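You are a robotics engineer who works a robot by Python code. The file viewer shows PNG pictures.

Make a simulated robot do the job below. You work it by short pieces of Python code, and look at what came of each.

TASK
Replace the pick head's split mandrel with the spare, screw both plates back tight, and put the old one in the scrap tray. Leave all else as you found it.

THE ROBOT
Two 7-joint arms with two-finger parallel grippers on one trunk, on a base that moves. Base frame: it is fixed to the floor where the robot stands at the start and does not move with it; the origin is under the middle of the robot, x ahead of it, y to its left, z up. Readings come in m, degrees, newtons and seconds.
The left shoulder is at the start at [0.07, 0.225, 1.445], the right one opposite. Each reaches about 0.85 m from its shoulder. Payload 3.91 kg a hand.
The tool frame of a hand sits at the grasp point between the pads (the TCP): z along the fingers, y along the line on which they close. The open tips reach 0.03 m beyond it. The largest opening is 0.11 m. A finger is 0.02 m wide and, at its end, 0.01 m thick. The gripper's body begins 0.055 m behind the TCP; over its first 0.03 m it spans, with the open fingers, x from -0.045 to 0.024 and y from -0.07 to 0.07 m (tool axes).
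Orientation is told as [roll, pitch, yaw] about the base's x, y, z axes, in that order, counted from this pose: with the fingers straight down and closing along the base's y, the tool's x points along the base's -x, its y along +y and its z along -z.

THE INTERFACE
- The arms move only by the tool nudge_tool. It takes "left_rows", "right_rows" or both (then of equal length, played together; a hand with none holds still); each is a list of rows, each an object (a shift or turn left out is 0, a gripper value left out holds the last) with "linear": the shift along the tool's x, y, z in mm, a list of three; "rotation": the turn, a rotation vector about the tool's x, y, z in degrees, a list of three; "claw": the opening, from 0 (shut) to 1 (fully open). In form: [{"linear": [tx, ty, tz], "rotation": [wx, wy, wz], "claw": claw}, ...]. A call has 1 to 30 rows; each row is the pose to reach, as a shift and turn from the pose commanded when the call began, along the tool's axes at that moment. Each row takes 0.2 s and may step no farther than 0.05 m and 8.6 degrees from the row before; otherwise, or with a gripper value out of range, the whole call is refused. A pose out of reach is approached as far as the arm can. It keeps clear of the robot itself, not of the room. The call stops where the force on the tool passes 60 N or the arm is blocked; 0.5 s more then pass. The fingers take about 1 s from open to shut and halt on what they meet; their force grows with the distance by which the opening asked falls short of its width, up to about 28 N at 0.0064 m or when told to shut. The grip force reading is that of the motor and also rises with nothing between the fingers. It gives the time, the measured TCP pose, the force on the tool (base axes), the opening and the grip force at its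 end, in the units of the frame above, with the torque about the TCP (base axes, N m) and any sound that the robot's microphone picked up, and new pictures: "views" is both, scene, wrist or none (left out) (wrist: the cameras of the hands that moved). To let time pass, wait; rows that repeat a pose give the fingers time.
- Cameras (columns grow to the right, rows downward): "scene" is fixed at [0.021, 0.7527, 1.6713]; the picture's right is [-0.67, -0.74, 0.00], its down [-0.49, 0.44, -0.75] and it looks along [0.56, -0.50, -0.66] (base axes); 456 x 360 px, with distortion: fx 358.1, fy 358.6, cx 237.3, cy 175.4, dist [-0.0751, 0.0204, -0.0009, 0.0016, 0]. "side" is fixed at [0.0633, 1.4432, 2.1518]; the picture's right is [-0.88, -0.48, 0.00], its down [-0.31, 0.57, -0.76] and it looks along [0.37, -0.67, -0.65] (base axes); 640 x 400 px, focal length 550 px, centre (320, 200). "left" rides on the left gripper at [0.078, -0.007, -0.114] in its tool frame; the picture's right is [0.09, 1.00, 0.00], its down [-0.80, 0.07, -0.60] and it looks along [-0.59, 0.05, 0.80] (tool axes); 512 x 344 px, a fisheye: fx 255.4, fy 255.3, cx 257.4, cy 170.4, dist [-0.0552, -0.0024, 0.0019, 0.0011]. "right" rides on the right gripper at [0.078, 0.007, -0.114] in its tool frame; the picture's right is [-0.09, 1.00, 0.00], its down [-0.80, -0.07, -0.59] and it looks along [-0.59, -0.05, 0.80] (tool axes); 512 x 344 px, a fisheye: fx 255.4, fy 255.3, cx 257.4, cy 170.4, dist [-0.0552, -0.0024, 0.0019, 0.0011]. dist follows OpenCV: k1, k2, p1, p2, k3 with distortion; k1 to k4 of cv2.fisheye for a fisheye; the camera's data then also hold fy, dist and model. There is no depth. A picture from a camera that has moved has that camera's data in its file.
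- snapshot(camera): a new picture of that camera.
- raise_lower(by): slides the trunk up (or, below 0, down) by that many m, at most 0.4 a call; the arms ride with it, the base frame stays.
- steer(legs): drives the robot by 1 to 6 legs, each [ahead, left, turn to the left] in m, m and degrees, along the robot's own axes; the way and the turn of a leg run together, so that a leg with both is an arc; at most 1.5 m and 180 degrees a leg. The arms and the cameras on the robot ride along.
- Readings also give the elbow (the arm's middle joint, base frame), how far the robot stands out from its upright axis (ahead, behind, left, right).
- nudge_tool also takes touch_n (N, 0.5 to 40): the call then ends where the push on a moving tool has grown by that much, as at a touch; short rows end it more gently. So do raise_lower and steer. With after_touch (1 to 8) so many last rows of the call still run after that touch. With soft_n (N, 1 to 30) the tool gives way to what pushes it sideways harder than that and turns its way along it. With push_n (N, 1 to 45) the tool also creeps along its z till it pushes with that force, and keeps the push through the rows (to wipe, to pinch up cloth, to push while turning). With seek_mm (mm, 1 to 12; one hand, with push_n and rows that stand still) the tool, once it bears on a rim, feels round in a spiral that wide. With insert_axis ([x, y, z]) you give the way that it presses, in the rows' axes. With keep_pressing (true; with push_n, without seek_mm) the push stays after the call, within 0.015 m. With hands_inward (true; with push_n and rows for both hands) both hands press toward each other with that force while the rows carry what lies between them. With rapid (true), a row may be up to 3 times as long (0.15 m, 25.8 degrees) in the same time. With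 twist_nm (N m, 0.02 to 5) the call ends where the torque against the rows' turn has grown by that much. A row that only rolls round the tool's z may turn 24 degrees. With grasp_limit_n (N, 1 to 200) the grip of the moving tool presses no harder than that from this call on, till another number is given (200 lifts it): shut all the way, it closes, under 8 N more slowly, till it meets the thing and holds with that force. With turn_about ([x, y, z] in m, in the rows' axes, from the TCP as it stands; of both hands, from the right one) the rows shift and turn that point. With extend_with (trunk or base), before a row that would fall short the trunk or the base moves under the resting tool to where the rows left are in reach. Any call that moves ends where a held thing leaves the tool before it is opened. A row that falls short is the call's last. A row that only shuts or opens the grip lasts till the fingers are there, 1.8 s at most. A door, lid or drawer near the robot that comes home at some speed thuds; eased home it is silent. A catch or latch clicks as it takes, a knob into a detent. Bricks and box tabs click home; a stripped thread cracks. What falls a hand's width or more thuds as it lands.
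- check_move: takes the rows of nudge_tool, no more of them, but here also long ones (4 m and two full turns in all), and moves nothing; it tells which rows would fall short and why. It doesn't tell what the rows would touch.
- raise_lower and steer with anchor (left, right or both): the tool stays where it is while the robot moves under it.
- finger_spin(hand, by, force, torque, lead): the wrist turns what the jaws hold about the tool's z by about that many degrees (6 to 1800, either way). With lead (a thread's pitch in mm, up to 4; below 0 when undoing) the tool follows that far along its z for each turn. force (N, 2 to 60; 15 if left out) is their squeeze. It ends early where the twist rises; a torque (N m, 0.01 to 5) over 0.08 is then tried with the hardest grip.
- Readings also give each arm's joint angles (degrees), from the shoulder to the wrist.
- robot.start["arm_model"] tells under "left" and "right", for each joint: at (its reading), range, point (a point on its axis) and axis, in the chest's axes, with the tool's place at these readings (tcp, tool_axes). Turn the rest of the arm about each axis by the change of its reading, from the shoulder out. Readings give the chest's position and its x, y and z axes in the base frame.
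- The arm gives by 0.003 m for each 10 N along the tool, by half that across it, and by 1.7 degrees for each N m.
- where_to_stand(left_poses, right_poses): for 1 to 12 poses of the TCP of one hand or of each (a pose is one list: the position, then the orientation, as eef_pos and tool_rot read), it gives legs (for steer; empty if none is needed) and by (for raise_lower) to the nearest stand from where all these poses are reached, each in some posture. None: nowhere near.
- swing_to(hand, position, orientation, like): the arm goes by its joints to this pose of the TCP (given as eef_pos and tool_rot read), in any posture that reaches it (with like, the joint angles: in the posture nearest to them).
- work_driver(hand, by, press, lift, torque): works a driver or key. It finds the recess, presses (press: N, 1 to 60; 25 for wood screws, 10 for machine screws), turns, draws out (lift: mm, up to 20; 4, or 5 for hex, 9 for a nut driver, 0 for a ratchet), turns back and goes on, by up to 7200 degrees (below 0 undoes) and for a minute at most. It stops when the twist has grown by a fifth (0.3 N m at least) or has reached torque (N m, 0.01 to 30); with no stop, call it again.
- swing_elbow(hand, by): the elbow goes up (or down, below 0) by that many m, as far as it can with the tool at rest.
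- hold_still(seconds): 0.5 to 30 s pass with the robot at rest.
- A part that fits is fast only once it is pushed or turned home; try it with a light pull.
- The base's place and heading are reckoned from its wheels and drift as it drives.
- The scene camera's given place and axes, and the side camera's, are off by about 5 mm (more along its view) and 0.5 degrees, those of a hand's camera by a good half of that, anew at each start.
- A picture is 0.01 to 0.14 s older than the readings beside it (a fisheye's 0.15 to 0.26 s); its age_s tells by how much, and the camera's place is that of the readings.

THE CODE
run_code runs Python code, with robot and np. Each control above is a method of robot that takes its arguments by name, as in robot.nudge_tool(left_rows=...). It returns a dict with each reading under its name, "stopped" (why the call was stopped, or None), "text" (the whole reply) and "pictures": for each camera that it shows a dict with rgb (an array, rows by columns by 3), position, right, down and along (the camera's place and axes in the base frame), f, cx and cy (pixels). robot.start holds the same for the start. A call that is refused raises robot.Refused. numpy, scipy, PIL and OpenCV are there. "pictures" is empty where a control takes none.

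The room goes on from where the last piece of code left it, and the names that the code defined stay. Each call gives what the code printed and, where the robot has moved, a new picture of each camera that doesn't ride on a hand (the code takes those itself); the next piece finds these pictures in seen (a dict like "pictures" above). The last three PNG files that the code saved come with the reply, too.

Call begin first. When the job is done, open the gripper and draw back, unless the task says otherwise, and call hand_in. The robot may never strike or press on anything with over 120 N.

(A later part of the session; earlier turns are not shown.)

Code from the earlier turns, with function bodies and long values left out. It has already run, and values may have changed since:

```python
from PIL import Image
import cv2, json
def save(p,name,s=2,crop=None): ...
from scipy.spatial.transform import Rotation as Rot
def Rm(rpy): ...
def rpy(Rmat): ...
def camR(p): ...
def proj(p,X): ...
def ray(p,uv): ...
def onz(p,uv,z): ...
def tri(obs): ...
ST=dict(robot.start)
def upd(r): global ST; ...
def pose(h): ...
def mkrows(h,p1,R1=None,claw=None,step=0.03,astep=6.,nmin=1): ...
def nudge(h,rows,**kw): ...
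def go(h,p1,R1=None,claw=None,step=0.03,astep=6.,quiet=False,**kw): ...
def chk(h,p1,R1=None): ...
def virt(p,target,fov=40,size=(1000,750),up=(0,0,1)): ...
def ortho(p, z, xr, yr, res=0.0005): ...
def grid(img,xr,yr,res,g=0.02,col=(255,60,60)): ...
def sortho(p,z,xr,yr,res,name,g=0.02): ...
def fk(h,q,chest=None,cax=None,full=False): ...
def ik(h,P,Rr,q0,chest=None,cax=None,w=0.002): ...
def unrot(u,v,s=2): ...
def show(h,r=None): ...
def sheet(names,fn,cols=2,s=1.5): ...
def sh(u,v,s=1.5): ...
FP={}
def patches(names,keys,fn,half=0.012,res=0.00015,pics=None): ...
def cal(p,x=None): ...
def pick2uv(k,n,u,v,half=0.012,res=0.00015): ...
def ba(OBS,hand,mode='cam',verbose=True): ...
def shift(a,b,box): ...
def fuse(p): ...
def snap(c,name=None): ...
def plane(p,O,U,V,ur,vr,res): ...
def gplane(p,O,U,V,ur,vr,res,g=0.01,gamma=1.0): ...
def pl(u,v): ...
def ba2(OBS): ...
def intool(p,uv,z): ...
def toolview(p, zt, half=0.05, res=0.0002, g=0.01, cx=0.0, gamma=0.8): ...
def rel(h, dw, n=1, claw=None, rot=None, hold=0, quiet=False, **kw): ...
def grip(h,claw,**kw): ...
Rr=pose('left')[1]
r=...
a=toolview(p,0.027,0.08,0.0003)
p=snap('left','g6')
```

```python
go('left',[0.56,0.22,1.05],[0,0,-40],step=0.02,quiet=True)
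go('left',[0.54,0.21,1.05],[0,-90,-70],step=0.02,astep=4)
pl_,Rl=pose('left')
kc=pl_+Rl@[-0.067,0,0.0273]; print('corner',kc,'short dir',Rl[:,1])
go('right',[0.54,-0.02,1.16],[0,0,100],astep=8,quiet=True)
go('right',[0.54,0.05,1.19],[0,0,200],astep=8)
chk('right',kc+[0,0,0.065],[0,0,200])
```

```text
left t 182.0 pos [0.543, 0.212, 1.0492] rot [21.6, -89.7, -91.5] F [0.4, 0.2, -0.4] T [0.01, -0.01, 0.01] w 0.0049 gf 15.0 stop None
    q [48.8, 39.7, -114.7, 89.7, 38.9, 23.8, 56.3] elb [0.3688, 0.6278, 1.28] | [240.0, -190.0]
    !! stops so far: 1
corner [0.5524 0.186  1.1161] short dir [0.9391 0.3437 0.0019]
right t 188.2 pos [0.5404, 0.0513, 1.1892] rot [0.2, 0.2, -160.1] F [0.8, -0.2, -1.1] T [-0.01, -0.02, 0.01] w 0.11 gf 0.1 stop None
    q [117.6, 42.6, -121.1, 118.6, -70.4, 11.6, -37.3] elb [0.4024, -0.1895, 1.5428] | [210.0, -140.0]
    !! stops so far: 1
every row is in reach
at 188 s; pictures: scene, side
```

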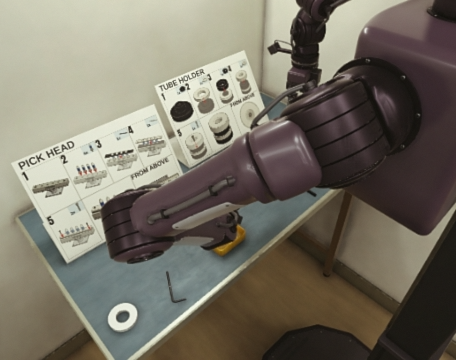

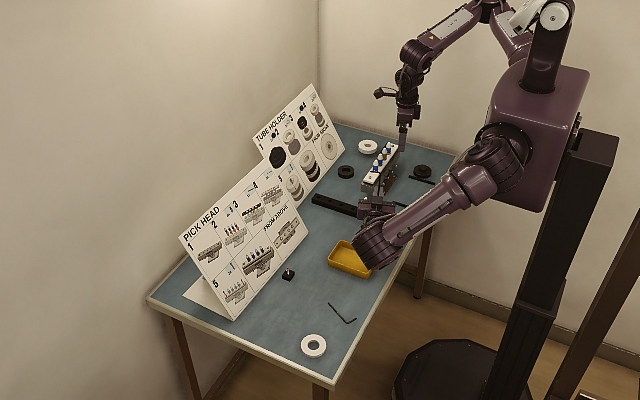

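```python
go('right',[0.545,0.10,1.175],[0,0,200],claw=0.35,quiet=True); pa=snap('right','ho1')
go('right',kc+[0,0,0.06],[0,0,200],claw=0.35); pb=snap('right','ho2')
def mark(p,pts,s=2,crop=None,col=(255,0,0)):
    im=cv2.resize(p['rgb'],None,fx=s,fy=s,interpolation=cv2.INTER_CUBIC)
    im=(255*(im/255.)**0.75).astype(np.uint8)
    for uv in proj(cal(p),pts) if len(pts) else []:
        cv2.circle(im,(int(round((uv[0]+.5)*s-.5)),int(round((uv[1]+.5)*s-.5))),2,col,1)
    if crop: im=im[crop[1]*s:crop[3]*s,crop[0]*s:crop[2]*s]
    return im
pts=[pl_+Rl@v for v in([-0.067,0,0.0273],[-0.067,0.0323,0.0273],[0.0257,0,0.0273],[-0.0217,0,0.0248])]
Image.fromarray(mark(pa,pts)).save('a.png'); Image.fromarray(mark(pb,pts,4,(150,20,370,220))).save('b.png')
```

```text
right t 191.9 pos [0.554, 0.1849, 1.1765] rot [-0.4, -0.1, -160.0] F [0.5, -0.1, -0.1] T [0.05, 0.02, 0.01] w 0.0387 gf 0.1 stop None
    q [110.2, 18.9, -113.6, 105.8, -68.4, 13.8, -24.3] elb [0.4654, -0.0738, 1.5386] | [200.0, -160.0]
    !! stops so far: 1
at 192 s; pictures: scene, side, a.png, b.png
```

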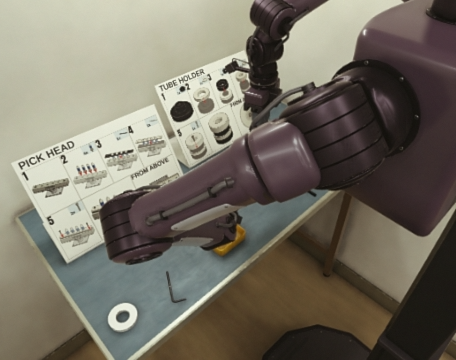

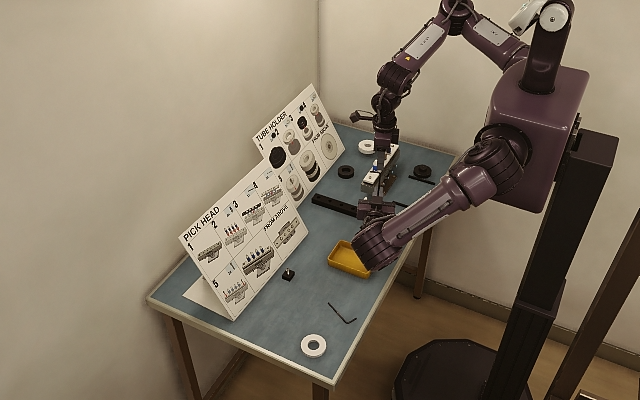

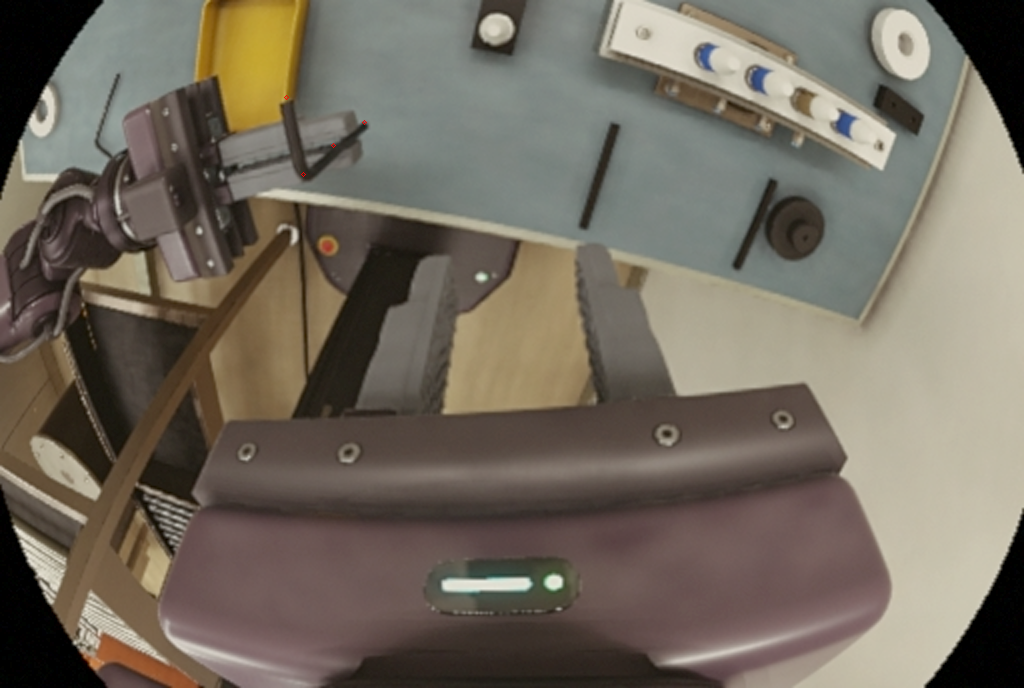

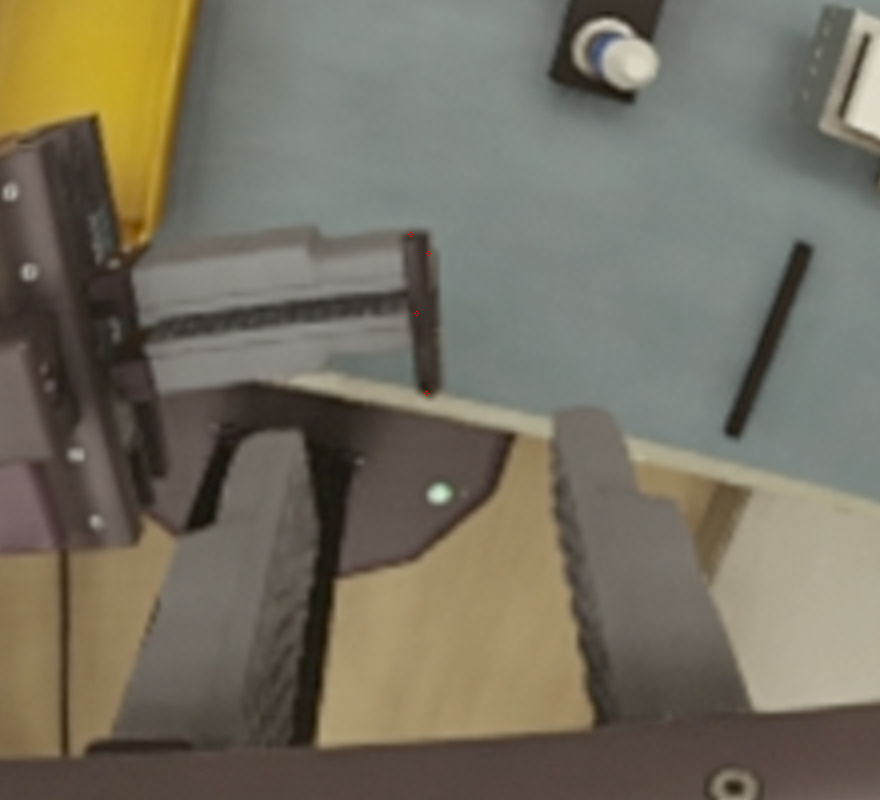

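```python
pl_,Rl=pose('left'); kc=pl_+Rl@[-0.067,0,0.0273]
RR=Rm([0,0,200])
T=kc+RR@[0.006,0.0006,0.010]
go('right',T+[0,0,0.045],RR,claw=0.25,step=0.01,quiet=True)
go('right',T,RR,claw=0.25,step=0.008,touch_n=4)
pb=snap('right','ho3'); pL=snap('left','ho3L')
print(pb['R'].T@(kc-pb['tcp'])*1000)
Image.fromarray(mark(pb,[pb['tcp']+pb['R']@v for v in([-0.006,0,-0.01],[0.0263,0,-0.01],[-0.006,0,0.0827])],4,(150,20,370,220))).save('b.png')
Image.fromarray(mark(pL,[],2)).save('a.png')
```

```text
right t 195.7 pos [0.5574, 0.1897, 1.1085] rot [0.2, 0.1, -160.0] F [-0.2, 0.3, 1.1] T [0.02, 0.04, 0.05] w 0.0277 gf 0.0 stop None
    q [102.5, 15.2, -118.9, 100.6, -62.8, 7.0, -25.9] elb [0.4821, -0.0599, 1.5002] | [200.0, -160.0]
    !! stops so far: 1
[ -5.4269   0.8893 -10.3119]
at 197 s; pictures: scene, side, b.png, a.png
```

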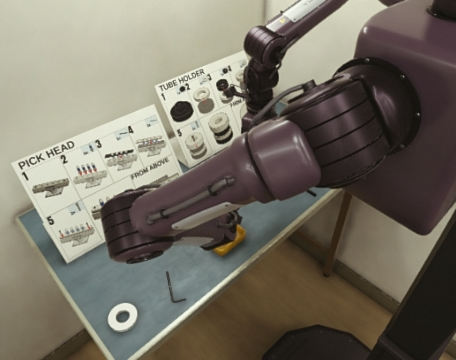

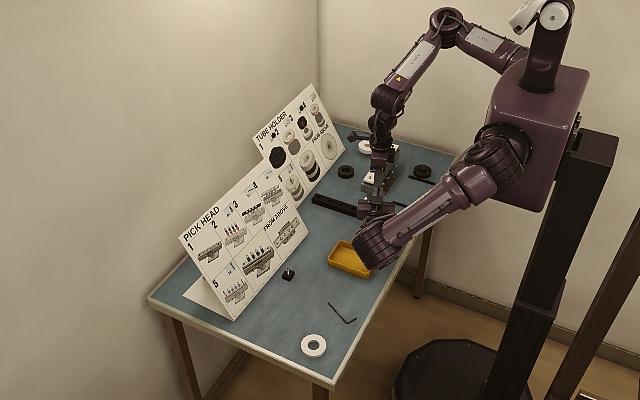

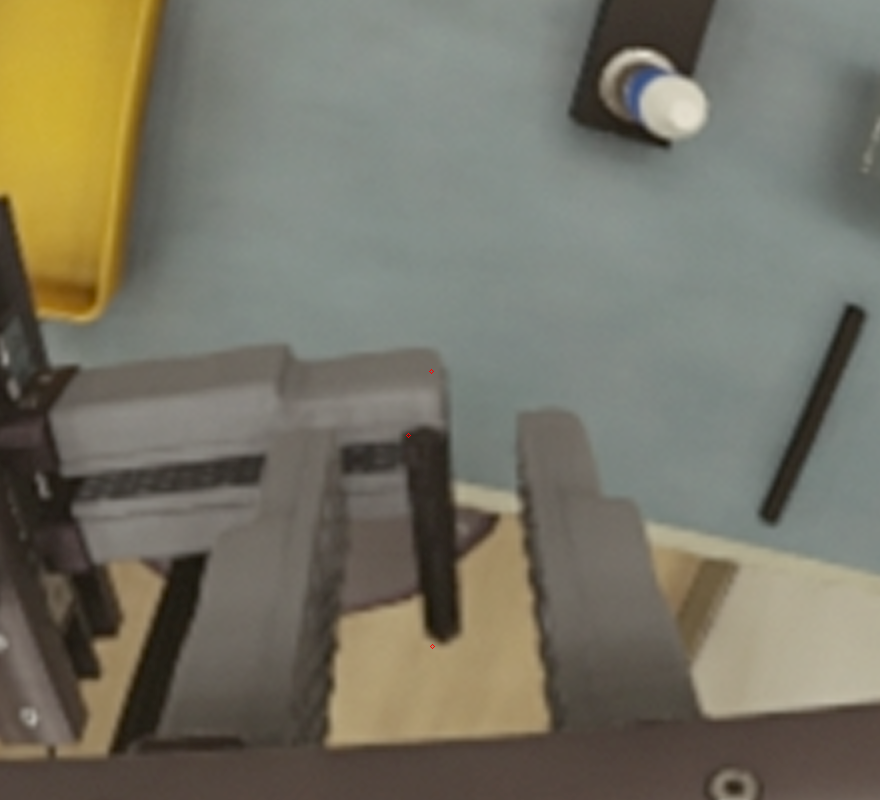

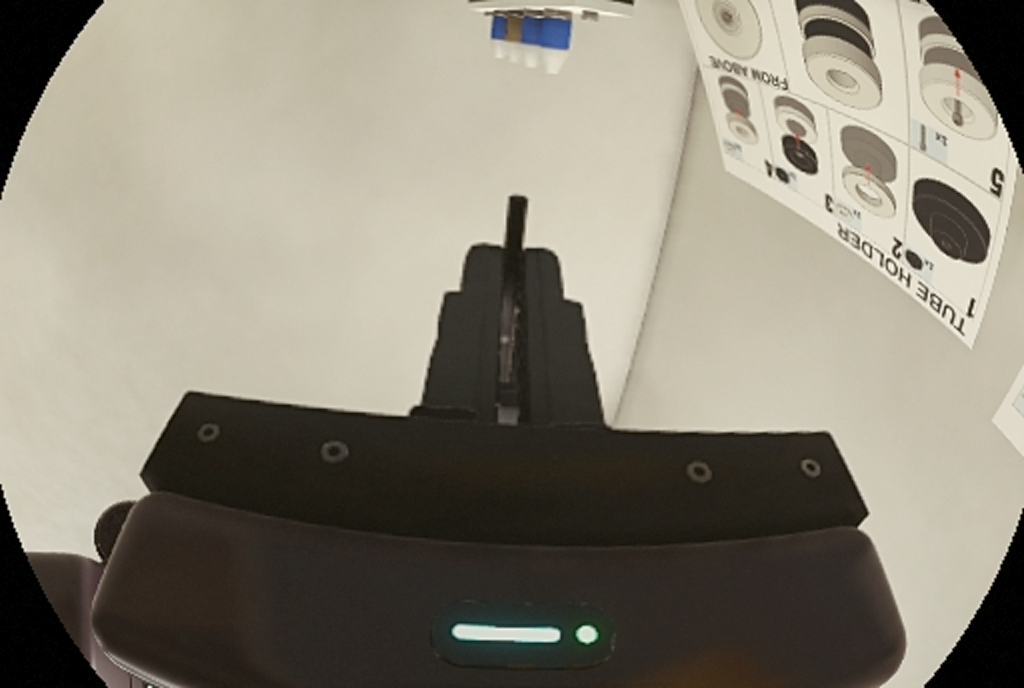

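```python
nudge('right',[{'linear':[0.3,1.1,0],'claw':0.12}]*2)
grip('right',0.0,grasp_limit_n=200)
r=upd(robot.hold_still(seconds=0.6)); show('left',r)
HOL=pose('left'); HOR=pose('right')
if 0.002<ST['right_grip_width']<0.007:
    grip('left',0.2)
    r=nudge('left',[{'linear':[0,0,-10*i]} for i in range(1,7)]); show('left',r)
pb=snap('right','ho4'); pL=snap('left','ho4L'); show('right')
Image.fromarray(mark(pb,[pb['tcp']+pb['R']@v for v in([-0.006,0,-0.01],[0.0263,0,-0.01],[-0.006,0,0.0827])],4,(150,20,370,220))).save('b.png')
Image.fromarray(mark(pL,[pb['tcp']+pb['R']@v for v in([-0.006,0,-0.01],[0.0263,0,-0.01],[-0.006,0,0.0827])],2)).save('a.png')
```

```text
right t 198.4 pos [0.5587, 0.1877, 1.1086] rot [0.1, -0.1, -160.0] F [0.3, 1.0, 0.5] T [0.11, 0.04, -0.01] w 0.0046 gf 28.1 stop None
    q [102.6, 15.5, -119.0, 100.5, -62.8, 7.3, -26.2] elb [0.4818, -0.0616, 1.5013] | [200.0, -160.0]
    !! stops so far: 1
left t 199.0 pos [0.5432, 0.2118, 1.0513] rot [4.6, -89.9, -74.5] F [0.7, -1.6, -0.4] T [-0.04, -0.02, 0.0] w 0.0049 gf 14.8 stop None
    q [48.6, 39.4, -114.6, 89.3, 39.0, 23.9, 56.3] elb [0.3666, 0.6296, 1.2768] | None
    !! stops so far: 1
left t 200.7 pos [0.5434, 0.2106, 1.0489] rot [-14.8, -89.9, -55.0] F [-0.1, -0.2, -0.4] T [0.0, 0.03, 0.03] w 0.0216 gf 0.0 stop None
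    q [48.4, 39.1, -114.5, 88.9, 39.0, 23.9, 56.4] elb [0.3685, 0.6284, 1.2801] | [240.0, -190.0]
    !! stops so far: 1
left t 202.4 pos [0.52, 0.2656, 1.0487] rot [-13.4, -89.8, -56.5] F [0.9, 0.6, 0.2] T [0.02, 0.01, 0.01] w 0.0216 gf 0.2 stop None
    q [47.4, 47.9, -115.9, 93.1, 40.4, 29.4, 55.1] elb [0.3426, 0.6647, 1.298] | [240.0, -180.0]
    !! stops so far: 1
right t 203.4 pos [0.5587, 0.1882, 1.1088] rot [0.2, -0.1, -160.0] F [-0.2, 0.8, 0.3] T [0.0, 0.01, -0.02] w 0.0046 gf 27.4 stop None
    q [102.6, 15.4, -119.0, 100.5, -62.9, 7.3, -26.2] elb [0.4807, -0.0615, 1.5017] | [200.0, -160.0]
    !! stops so far: 1
at 203 s; pictures: scene, side, b.png, a.png
```

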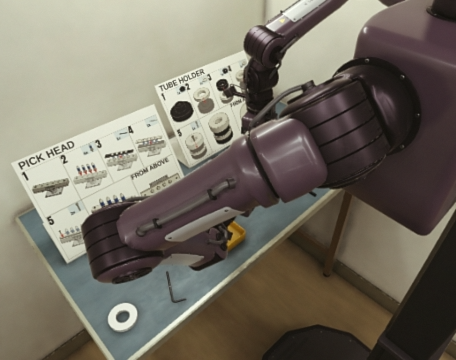

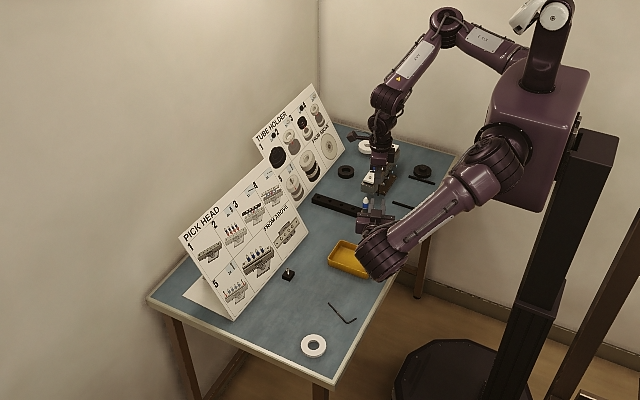

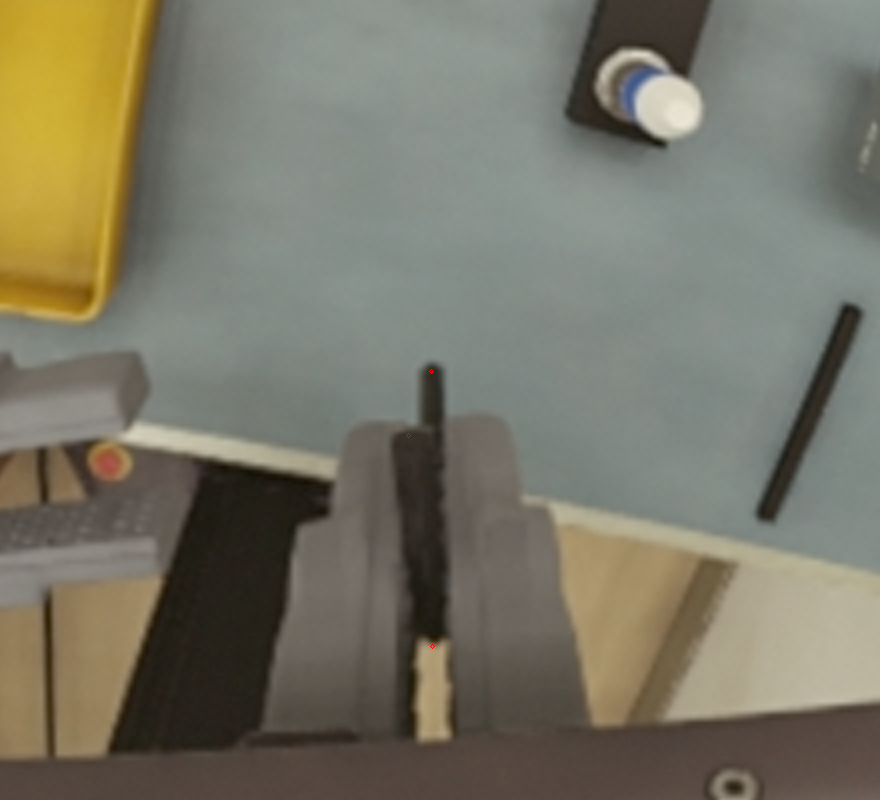

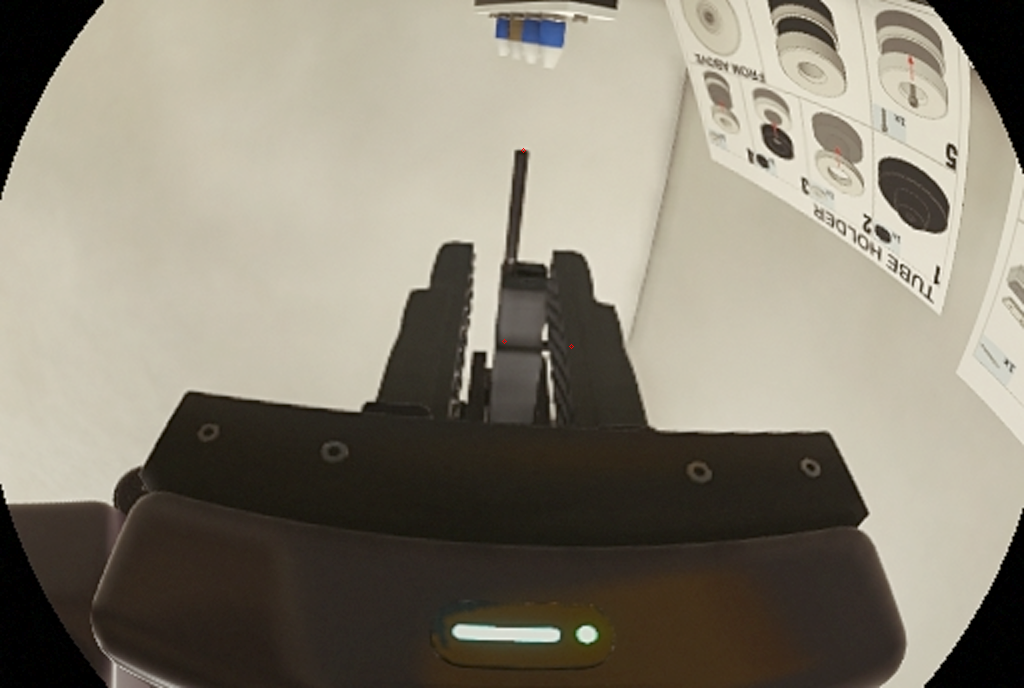

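```python
P0=pose('right')[0]
TV=[]
def tipview():
    pL=snap('left'); pR=snap('right'); TV.append((pL,pR))
TV.append((pL,pb))
for yw in (155,110,65,20):
    go('right',P0,[0,0,yw],astep=8,quiet=True); tipview()
show('right')
TIP=np.array([-0.006,0,0.0827])
ims=[]
for pL,pR in TV:
    X=pR['tcp']+pR['R']@TIP; c=cal(pL); 
    Uv=c['right'].copy(); Uv[2]=0; Uv/=np.linalg.norm(Uv)
    ims.append(gplane(c,X,Uv,[0,0,1],(-0.015,0.015),(-0.01,0.06),0.0001,0.005))
Image.fromarray(np.hstack(ims)).save('a.png'); print(Uv)
```

```text
right t 213.8 pos [0.5586, 0.1881, 1.1091] rot [0.2, 0.0, 19.9] F [-0.2, -0.5, -0.1] T [0.01, -0.01, 0.0] w 0.0046 gf 28.2 stop None
    q [94.3, 18.8, -108.9, 98.7, -71.8, 1.2, 149.5] elb [0.4801, -0.0751, 1.4614] | [20.0, -340.0]
    !! stops so far: 1
[0.9393 0.3431 0.    ]
at 214 s; pictures: scene, side, a.png
```

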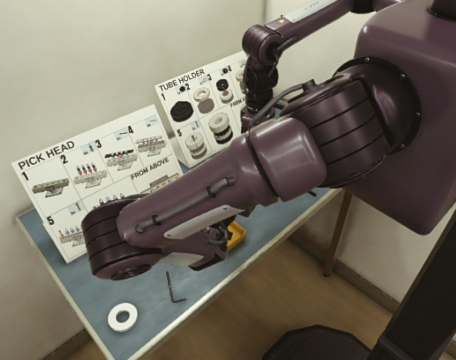

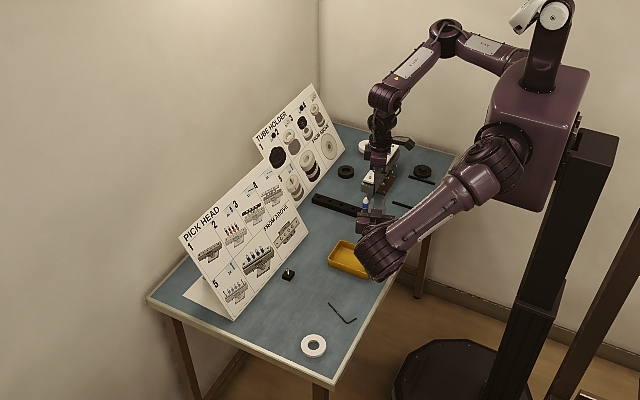

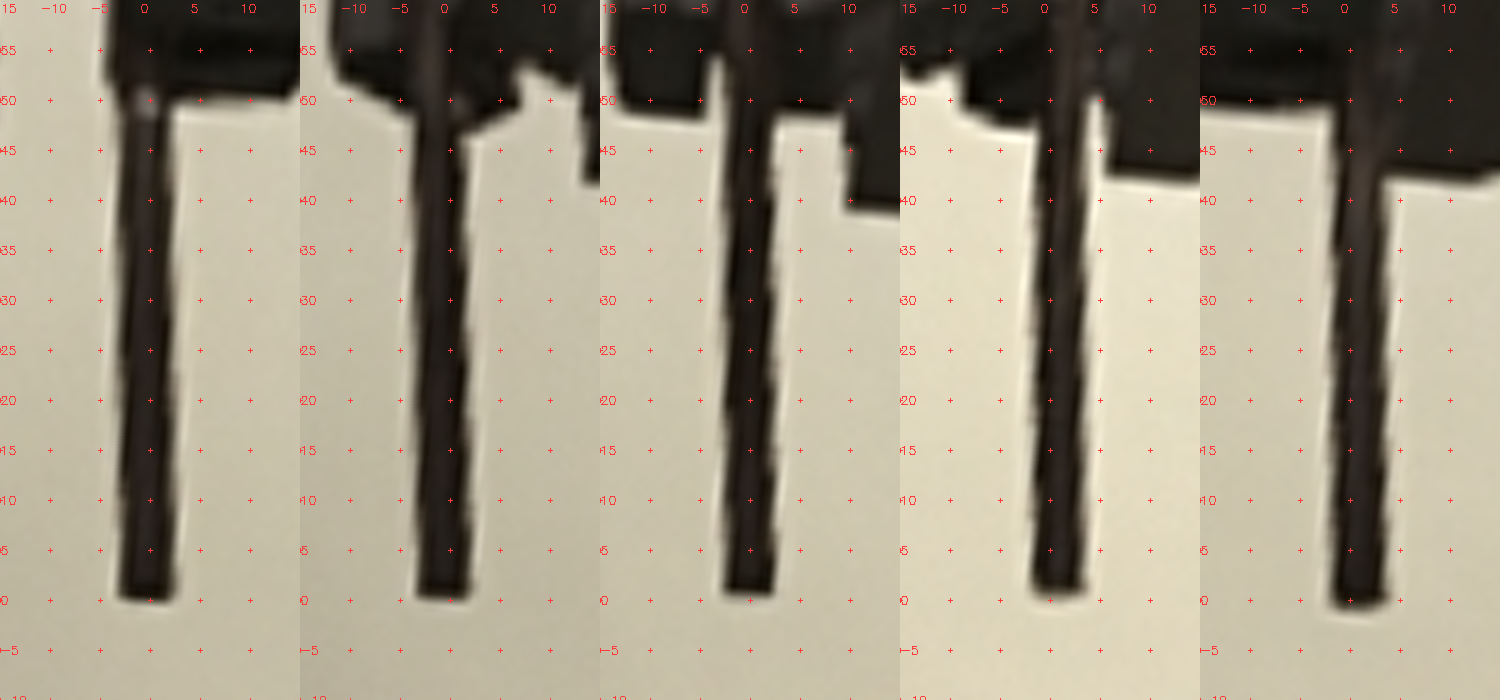

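```python
TIP=np.array([-0.0065,0,0.0826])
def tipgo(X,yaw,**kw):
    Rr=Rm([0,0,yaw]) if np.isscalar(yaw) else yaw
    return go('right',np.array(X)-Rr@TIP,Rr,**kw)
tipgo([0.60,0.07,1.04],30,quiet=True)
tipgo(FP['sL']+[0,0,0.05],30,quiet=True)
tipgo(FP['sL']+[0,0,0.010],30,step=0.01)
chk('left',[0.585,0.17,1.03],[0,-55,-65])
go('left',[0.585,0.17,1.03],[0,-55,-65],claw=0.8,step=0.02)
pR=snap('right','s1'); pL=snap('left','s1L')
def around(p,X,pts,half=30,s=8):
    uv=proj(cal(p),X)[0]; u=int(np.clip(round(uv[0]),half,512-half)); v=int(np.clip(round(uv[1]),half,344-half))
    return mark(p,pts,s,(u-half,v-half,u+half,v+half))
tp=pR['tcp']+pR['R']@TIP; print(tp)
Image.fromarray(np.hstack([around(pR,FP['sL'],[tp,FP['sL'],FP['pLF'],FP['pLB']],40),around(pL,FP['sL'],[tp,FP['sL'],FP['pLF'],FP['pLB']],40)])).save('a.png')
save(pL['rgb'][::-1,::-1],'b.png',2)
```

```text
right t 218.0 pos [0.6384, 0.0396, 1.0568] rot [0.1, 0.0, 30.1] F [0.2, -0.2, -0.7] T [-0.02, -0.01, -0.01] w 0.0046 gf 28.4 stop None
    q [92.7, 32.9, -118.3, 85.7, -63.3, 4.2, 113.2] elb [0.4531, -0.1447, 1.4496] | [70.0, -300.0]
    !! stops so far: 1
every row is in reach
left t 220.2 pos [0.5872, 0.1706, 1.0296] rot [-0.4, -55.2, -64.9] F [-0.1, 0.2, -0.3] T [0.04, 0.0, -0.02] w 0.0885 gf 0.2 stop None
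    q [67.5, 33.1, -114.7, 97.5, 1.5, -9.9, 68.6] elb [0.4267, 0.6012, 1.3371] | [260.0, -170.0]
    !! stops so far: 1
[0.6443 0.0425 0.9748]
at 221 s; pictures: scene, side, a.png, b.png
```

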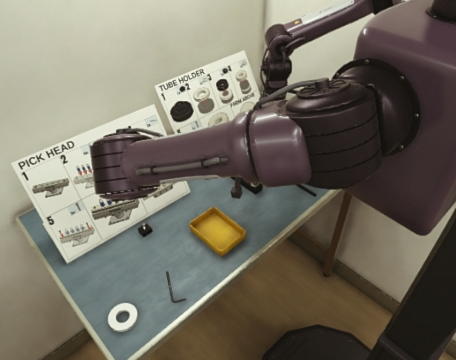

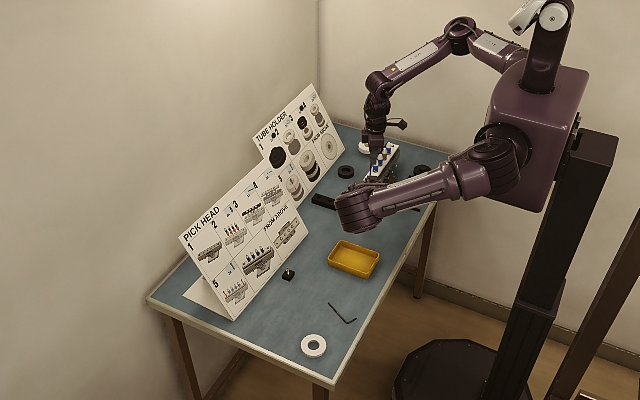

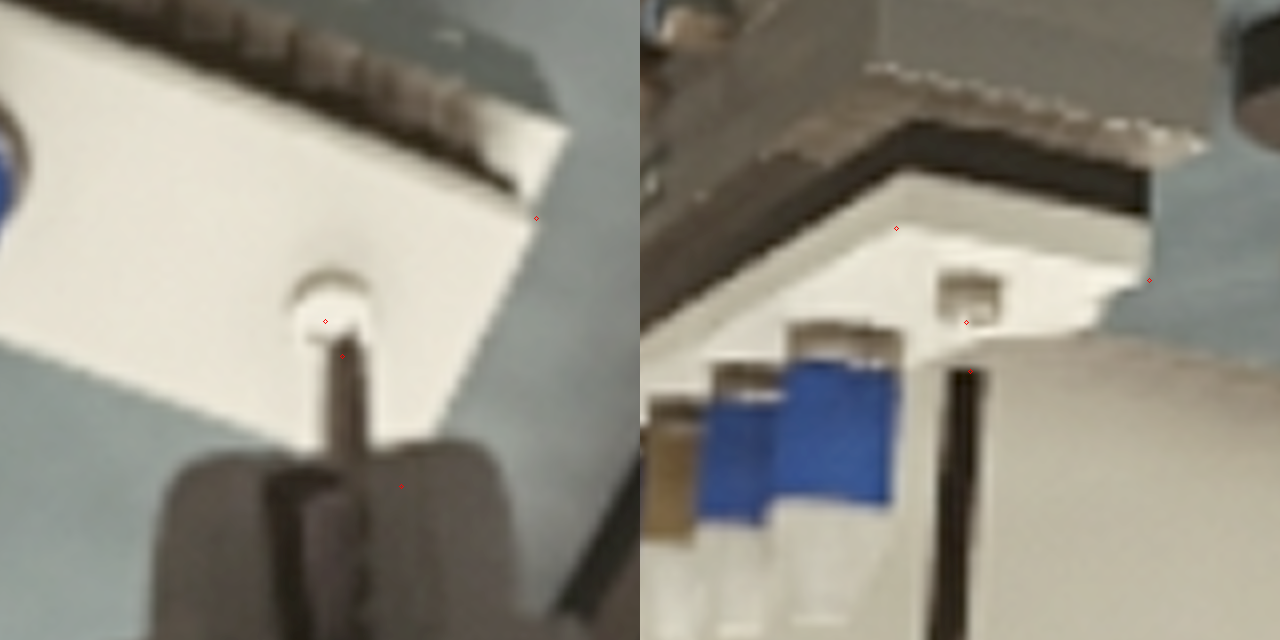

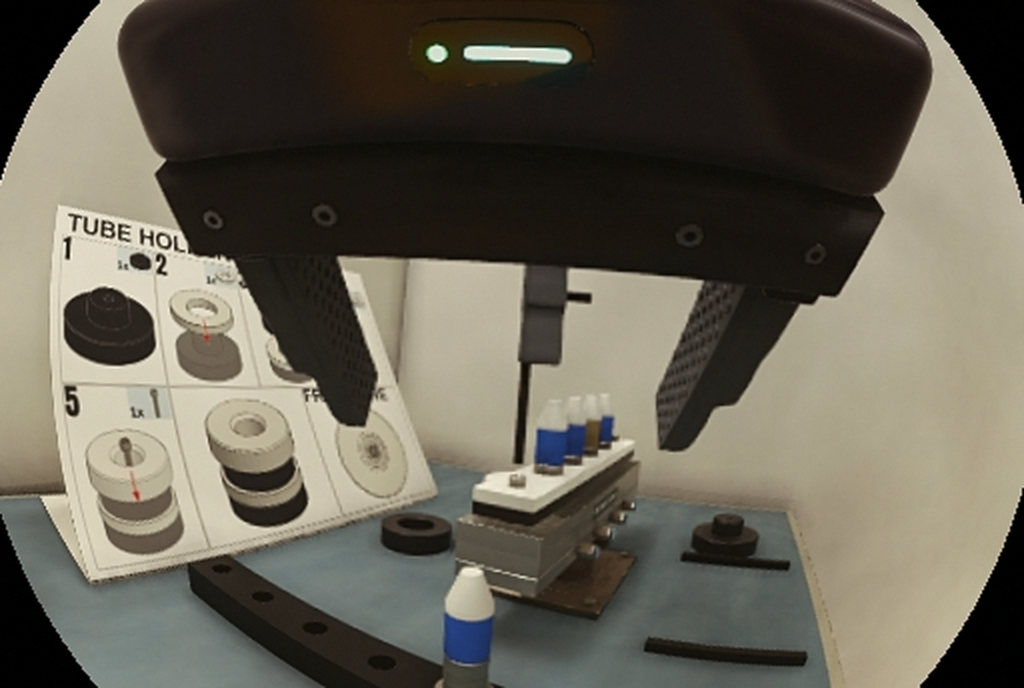

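```python
nudge('right',[{'linear':[0,-1.7,4]}]*2)
def duo(X,name='a.png',half=24,s=12):
    pR=snap('right'); pL=snap('left'); tp=pR['tcp']+pR['R']@TIP; print('tip',tp,'F',ST['right_force'],'T',ST['right_wrist_torque'],'w',ST['right_grip_width'])
    im=np.hstack([around(pR,X,[],half,s),around(pL,X,[],half,s)[::-1,::-1]])
    if name: Image.fromarray(im).save(name)
    return im
a=duo(FP['sL'],None)
r=rel('right',[0,0,-10],14,touch_n=3)
b=duo(FP['sL'],None)
Image.fromarray(np.vstack([a,b])).save('a.png')
```

```text
tip [0.6448 0.0402 0.9711] F [-0.3, 0.6, -0.2] T [0.0, 0.03, 0.0] w 0.0046
right t 224.8 pos [0.6409, 0.034, 1.0511] rot [0.1, 0.0, 30.1] F [0.4, -0.2, -0.1] T [0.03, 0.01, 0.04] w 0.0046 gf 28.2 stop stopped in row 8 (right hand): the force on the tool changed by as much as was asked; the commanded pose now lies on the row's line, as far along as the tool got
    q [92.2, 33.0, -118.4, 85.0, -62.9, 4.0, 112.5] elb [0.4519, -0.1456, 1.4465] | [70.0, -300.0]
    !! stops so far: 1
    !! stopped in row 8 (right hand): the force on the tool changed by as much as was asked; the commanded pose now lies on the row's line, as far along as the tool got
tip [0.6455 0.0379 0.9682] F [0.7, 0.3, -0.5] T [0.04, 0.02, 0.02] w 0.0046
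at 226 s; pictures: scene, side, a.png
```

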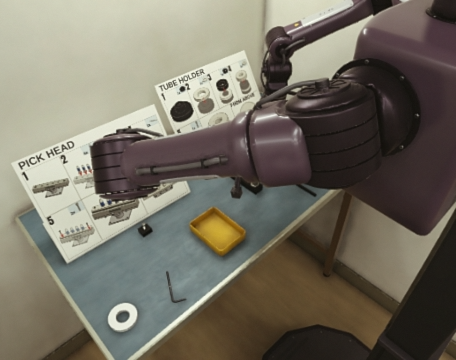

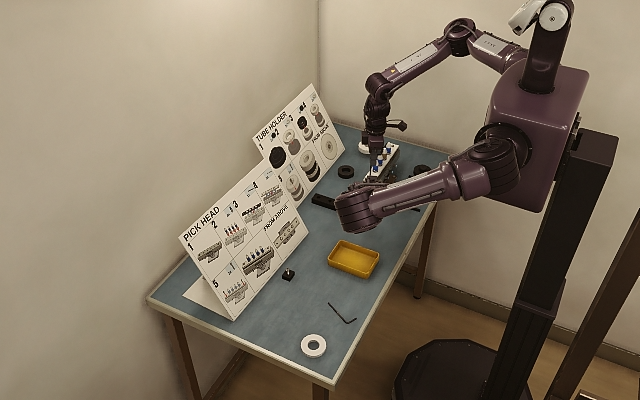

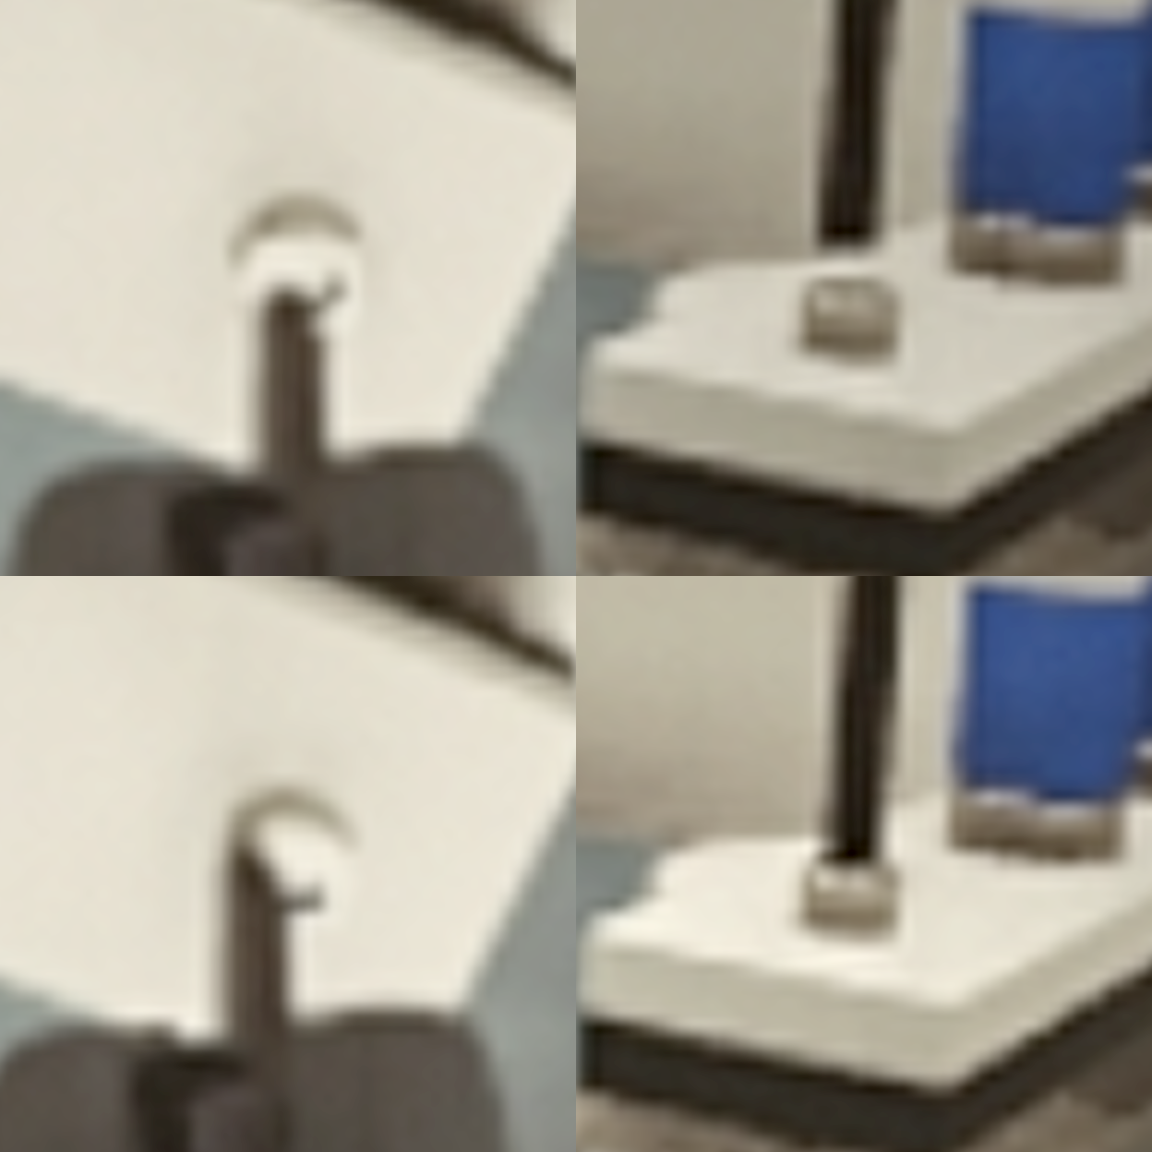

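```python
nudge('right',[{'linear':[0,1.5,-4]}]*2)
a=duo(FP['sL'],None)
r=upd(robot.work_driver(hand='right',by=-90,press=10,lift=5)); show('right',r)
b=duo(FP['sL'],None)
Image.fromarray(np.vstack([a,b])).save('a.png')
```

```text
tip [0.6446 0.04   0.9715] F [0.2, -0.8, 0.1] T [0.02, 0.02, 0.03] w 0.0046
right t 248.2 pos [0.6457, 0.0398, 1.0491] rot [0.2, 3.8, 145.9] F [0.1, 1.2, 0.0] T [0.11, -0.01, 0.0] w 0.0046 gf 28.3 stop None
    q [102.1, 25.4, -135.4, 88.4, -50.7, 7.9, 6.8] elb [0.4635, -0.1136, 1.4887] | None
    !! stops so far: 1
    !! turned: -89.0
tip [0.6441 0.0407 0.9666] F [-0.2, 1.9, -0.8] T [0.1, -0.01, 0.01] w 0.0046
at 249 s; pictures: scene, side, a.png
```

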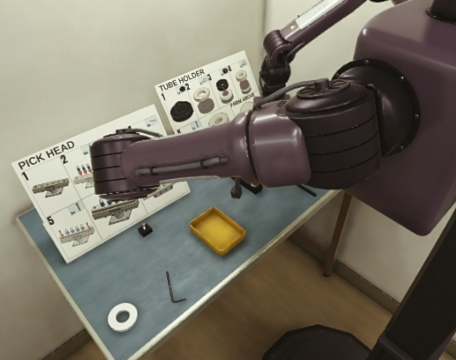

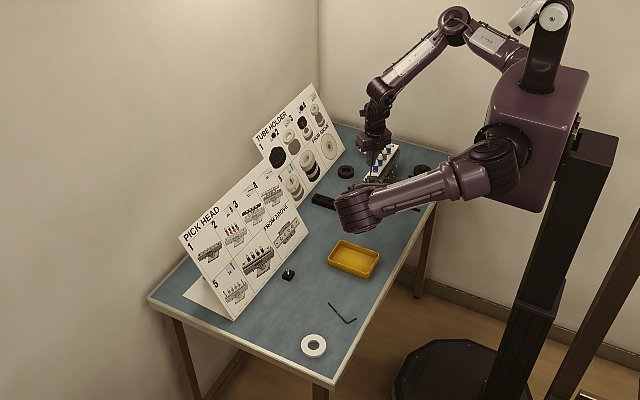

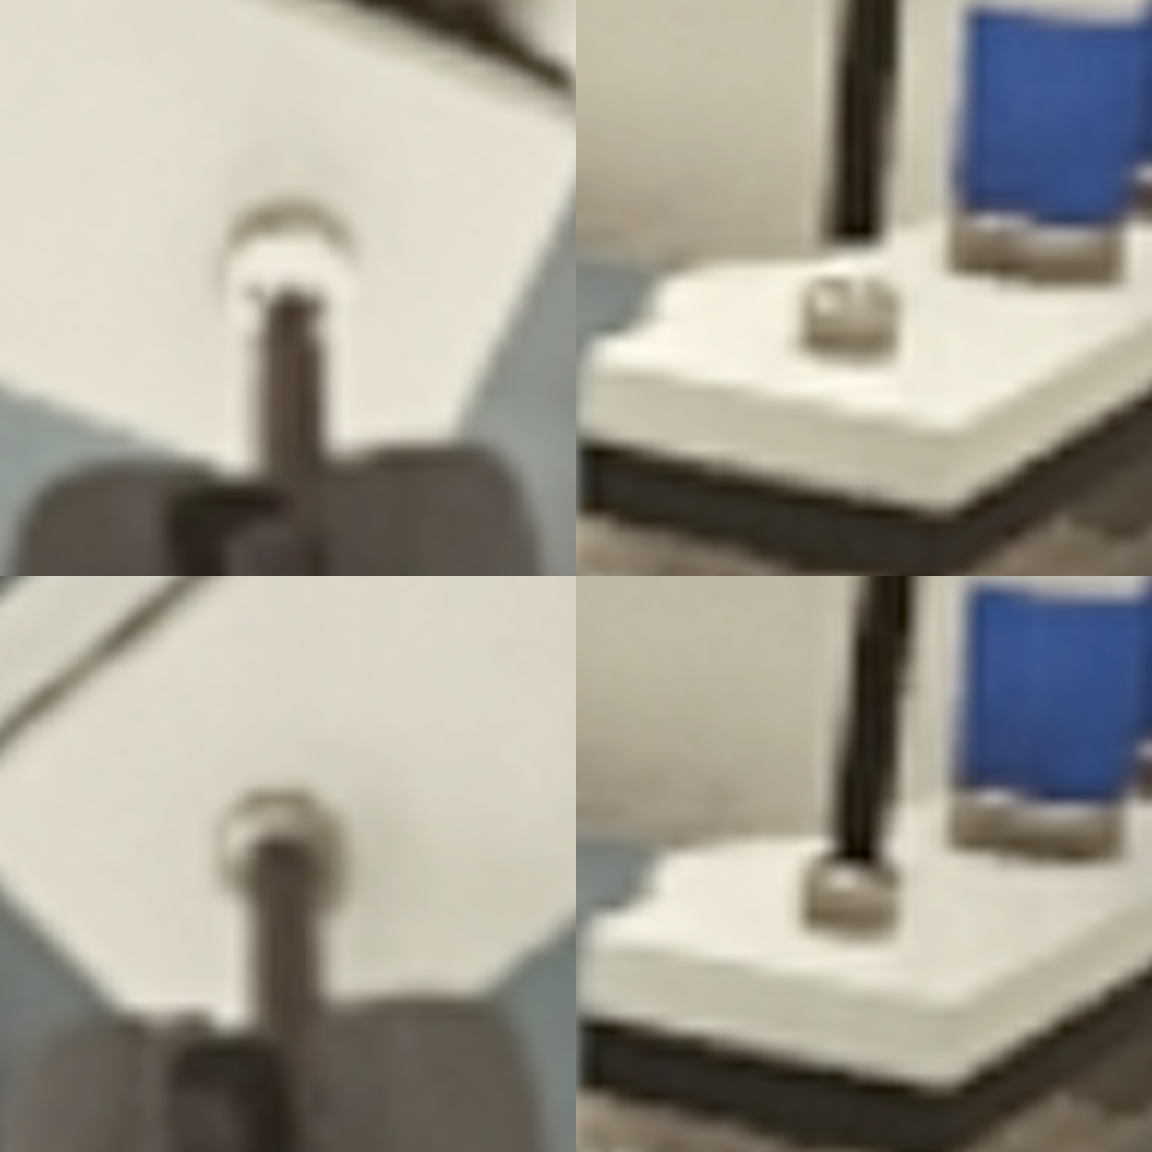

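```python
def tipinfo(tag=''):
    r=upd(robot.hold_still(seconds=0.6)); p,Rr=pose('right')
    F=np.array(r['right_force']); T=np.array(r['right_wrist_torque'])-np.cross(Rr@TIP,F)
    print(tag,'tip',p+Rr@TIP,'rot',r['right_tool_rot'],'F',F,'Ttip',np.round(T,2),'w',r['right_grip_width'])
    return p+Rr@TIP,F,T
def straighten(**kw):
    p,Rr=pose('right'); yw=rpy(Rr)[2]
    w=Rot.from_matrix(Rr.T@Rm([0,0,yw])).as_rotvec(degrees=True)
    return nudge('right',[{'rotation':(w*i/4).tolist()} for i in (1,2,3,4,4)],turn_about=TIP.tolist(),**kw)
def turn(deg,step=4,**kw):
    # deg>0: tighten (clockwise from above)
    n=int(np.ceil(abs(deg)/step))
    r=nudge('right',[{'rotation':[0,0,deg*i/n]} for i in range(1,n+1)],turn_about=TIP.tolist(),**kw)
    if r['stopped']: print('  STOP',r['stopped'])
    known=('time_s','left_','right_','trunk travel','robot x','stands out','chest ','left joints allow','right joints allow','stops so far','stopped')
    for l in r['text'].split('\n'):
        if not l.startswith(known): print('    !!',l)
    return r
r=straighten(); tipinfo('straight')
r=nudge('right',[{}]*8,push_n=6); show('right',r); tipinfo('pushed')
for i in range(3):
    turn(-10,push_n=6); tipinfo('undo')
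duo(FP['sL']);
```

```text
straight tip [0.6451 0.0405 0.9661] rot [0.1, -0.1, 145.9] F [-1.1  1.  -1.4] Ttip [-0.03 -0.01 -0.01] w 0.0046
right t 252.8 pos [0.6492, 0.0372, 1.0469] rot [0.1, -0.1, 145.9] F [-1.2, -0.1, 6.4] T [0.04, 0.11, 0.0] w 0.0046 gf 28.1 stop None
    q [97.3, 27.8, -128.5, 83.0, -55.9, 10.3, 0.1] elb [0.4608, -0.1197, 1.4655] | [190.0, -180.0]
    !! stops so far: 1
pushed tip [0.6436 0.0408 0.9643] rot [0.1, -0.1, 145.9] F [-1.1 -0.2  6.1] Ttip [0.   0.01 0.  ] w 0.0046
undo tip [0.644  0.0415 0.9636] rot [0.1, 0.1, 155.9] F [-0.7  0.   6. ] Ttip [ 0.03  0.02 -0.01] w 0.0046
undo tip [0.6442 0.041  0.9648] rot [0.1, 0.1, 165.9] F [-0.9 -0.1  4. ] Ttip [-0.02 -0.01 -0.01] w 0.0046
undo tip [0.6442 0.0404 0.9632] rot [0.3, 0.1, 176.2] F [-0.2  0.1  5.6] Ttip [0.   0.08 0.03] w 0.0046
tip [0.6443 0.0405 0.963 ] F [-0.6, -0.3, 7.2] T [0.02, 0.15, -0.04] w 0.0046
at 259 s; pictures: scene, side, a.png
```

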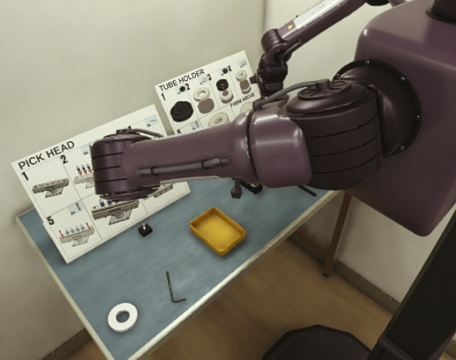

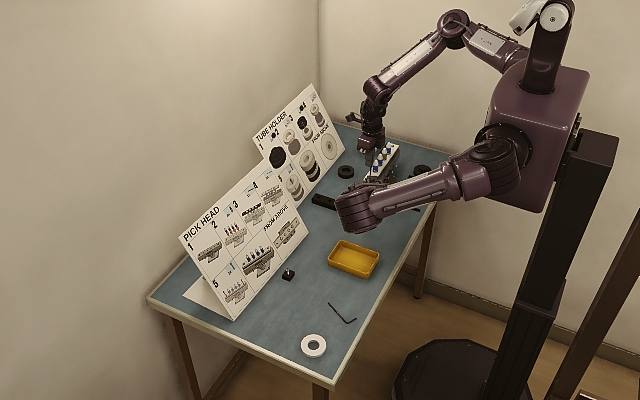

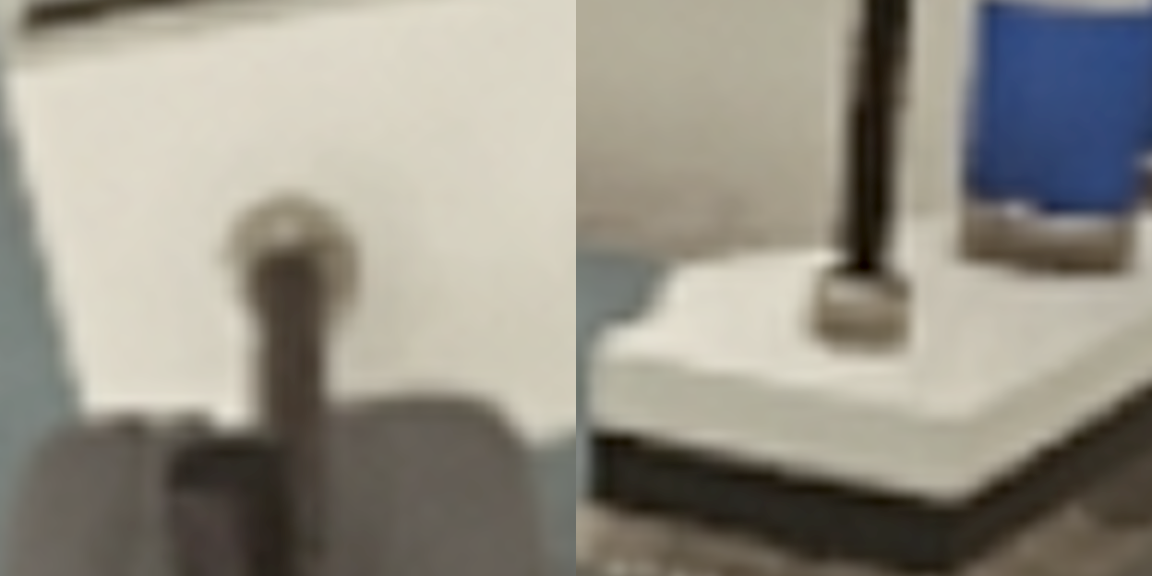

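```python
turn(70,push_n=6,twist_nm=0.15); tipinfo('cw')
for i in range(12):
    turn(8,push_n=6); X,F,T=tipinfo('cw')
    if abs(T[2])>0.2: break
```

```text
cw tip [0.6447 0.0402 0.965 ] rot [-0.1, -0.1, 106.2] F [-1.  -0.5  7.7] Ttip [ 0.07 -0.02 -0.01] w 0.0046
cw tip [0.6448 0.0405 0.9634] rot [-0.1, 0.0, 98.1] F [-0.1  0.5  6.6] Ttip [-0.05  0.13  0.02] w 0.0046
cw tip [0.6451 0.0401 0.9633] rot [-0.2, -0.3, 90.3] F [-0.3  0.6  4.4] Ttip [0.04 0.05 0.06] w 0.0046
cw tip [0.6448 0.0395 0.9635] rot [0.0, -0.1, 82.4] F [-0.5 -0.9  6.4] Ttip [0.07 0.08 0.05] w 0.0046
cw tip [0.645  0.041  0.9643] rot [-0.2, -0.1, 74.3] F [-0.2  0.2  5.1] Ttip [0.03 0.1  0.06] w 0.0046
cw tip [0.6445 0.0398 0.9645] rot [-0.3, 0.0, 66.2] F [ 0.1 -1.2  4.8] Ttip [0.12 0.05 0.09] w 0.0046
cw tip [0.6443 0.0398 0.9636] rot [0.1, -0.1, 58.2] F [-1.8 -0.2  6.8] Ttip [-0.01 -0.01  0.08] w 0.0046
cw tip [0.6444 0.0396 0.9636] rot [-0.3, -0.1, 50.2] F [-0.7 -0.3  7. ] Ttip [0.11 0.04 0.07] w 0.0046
cw tip [0.6442 0.0395 0.9636] rot [-0.1, 0.0, 42.3] F [-0.2  0.6  5.6] Ttip [-0.05  0.03  0.1 ] w 0.0046
cw tip [0.6456 0.0406 0.9635] rot [0.0, -0.2, 34.6] F [-0.4  1.4  4.6] Ttip [-0.05  0.05  0.06] w 0.0046
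cw tip [0.6439 0.0404 0.964 ] rot [0.0, -0.4, 26.3] F [-0.3  0.6  4.3] Ttip [0.01 0.1  0.13] w 0.0046
cw tip [0.6439 0.041  0.9639] rot [0.0, 0.0, 18.5] F [-0.7  0.8  3.6] Ttip [0.02 0.02 0.11] w 0.0046
cw tip [0.6439 0.0409 0.9635] rot [0.1, -0.1, 10.6] F [-1.3  0.4  6.2] Ttip [-0.    0.01  0.16] w 0.0046
at 281 s; pictures: scene, side
```

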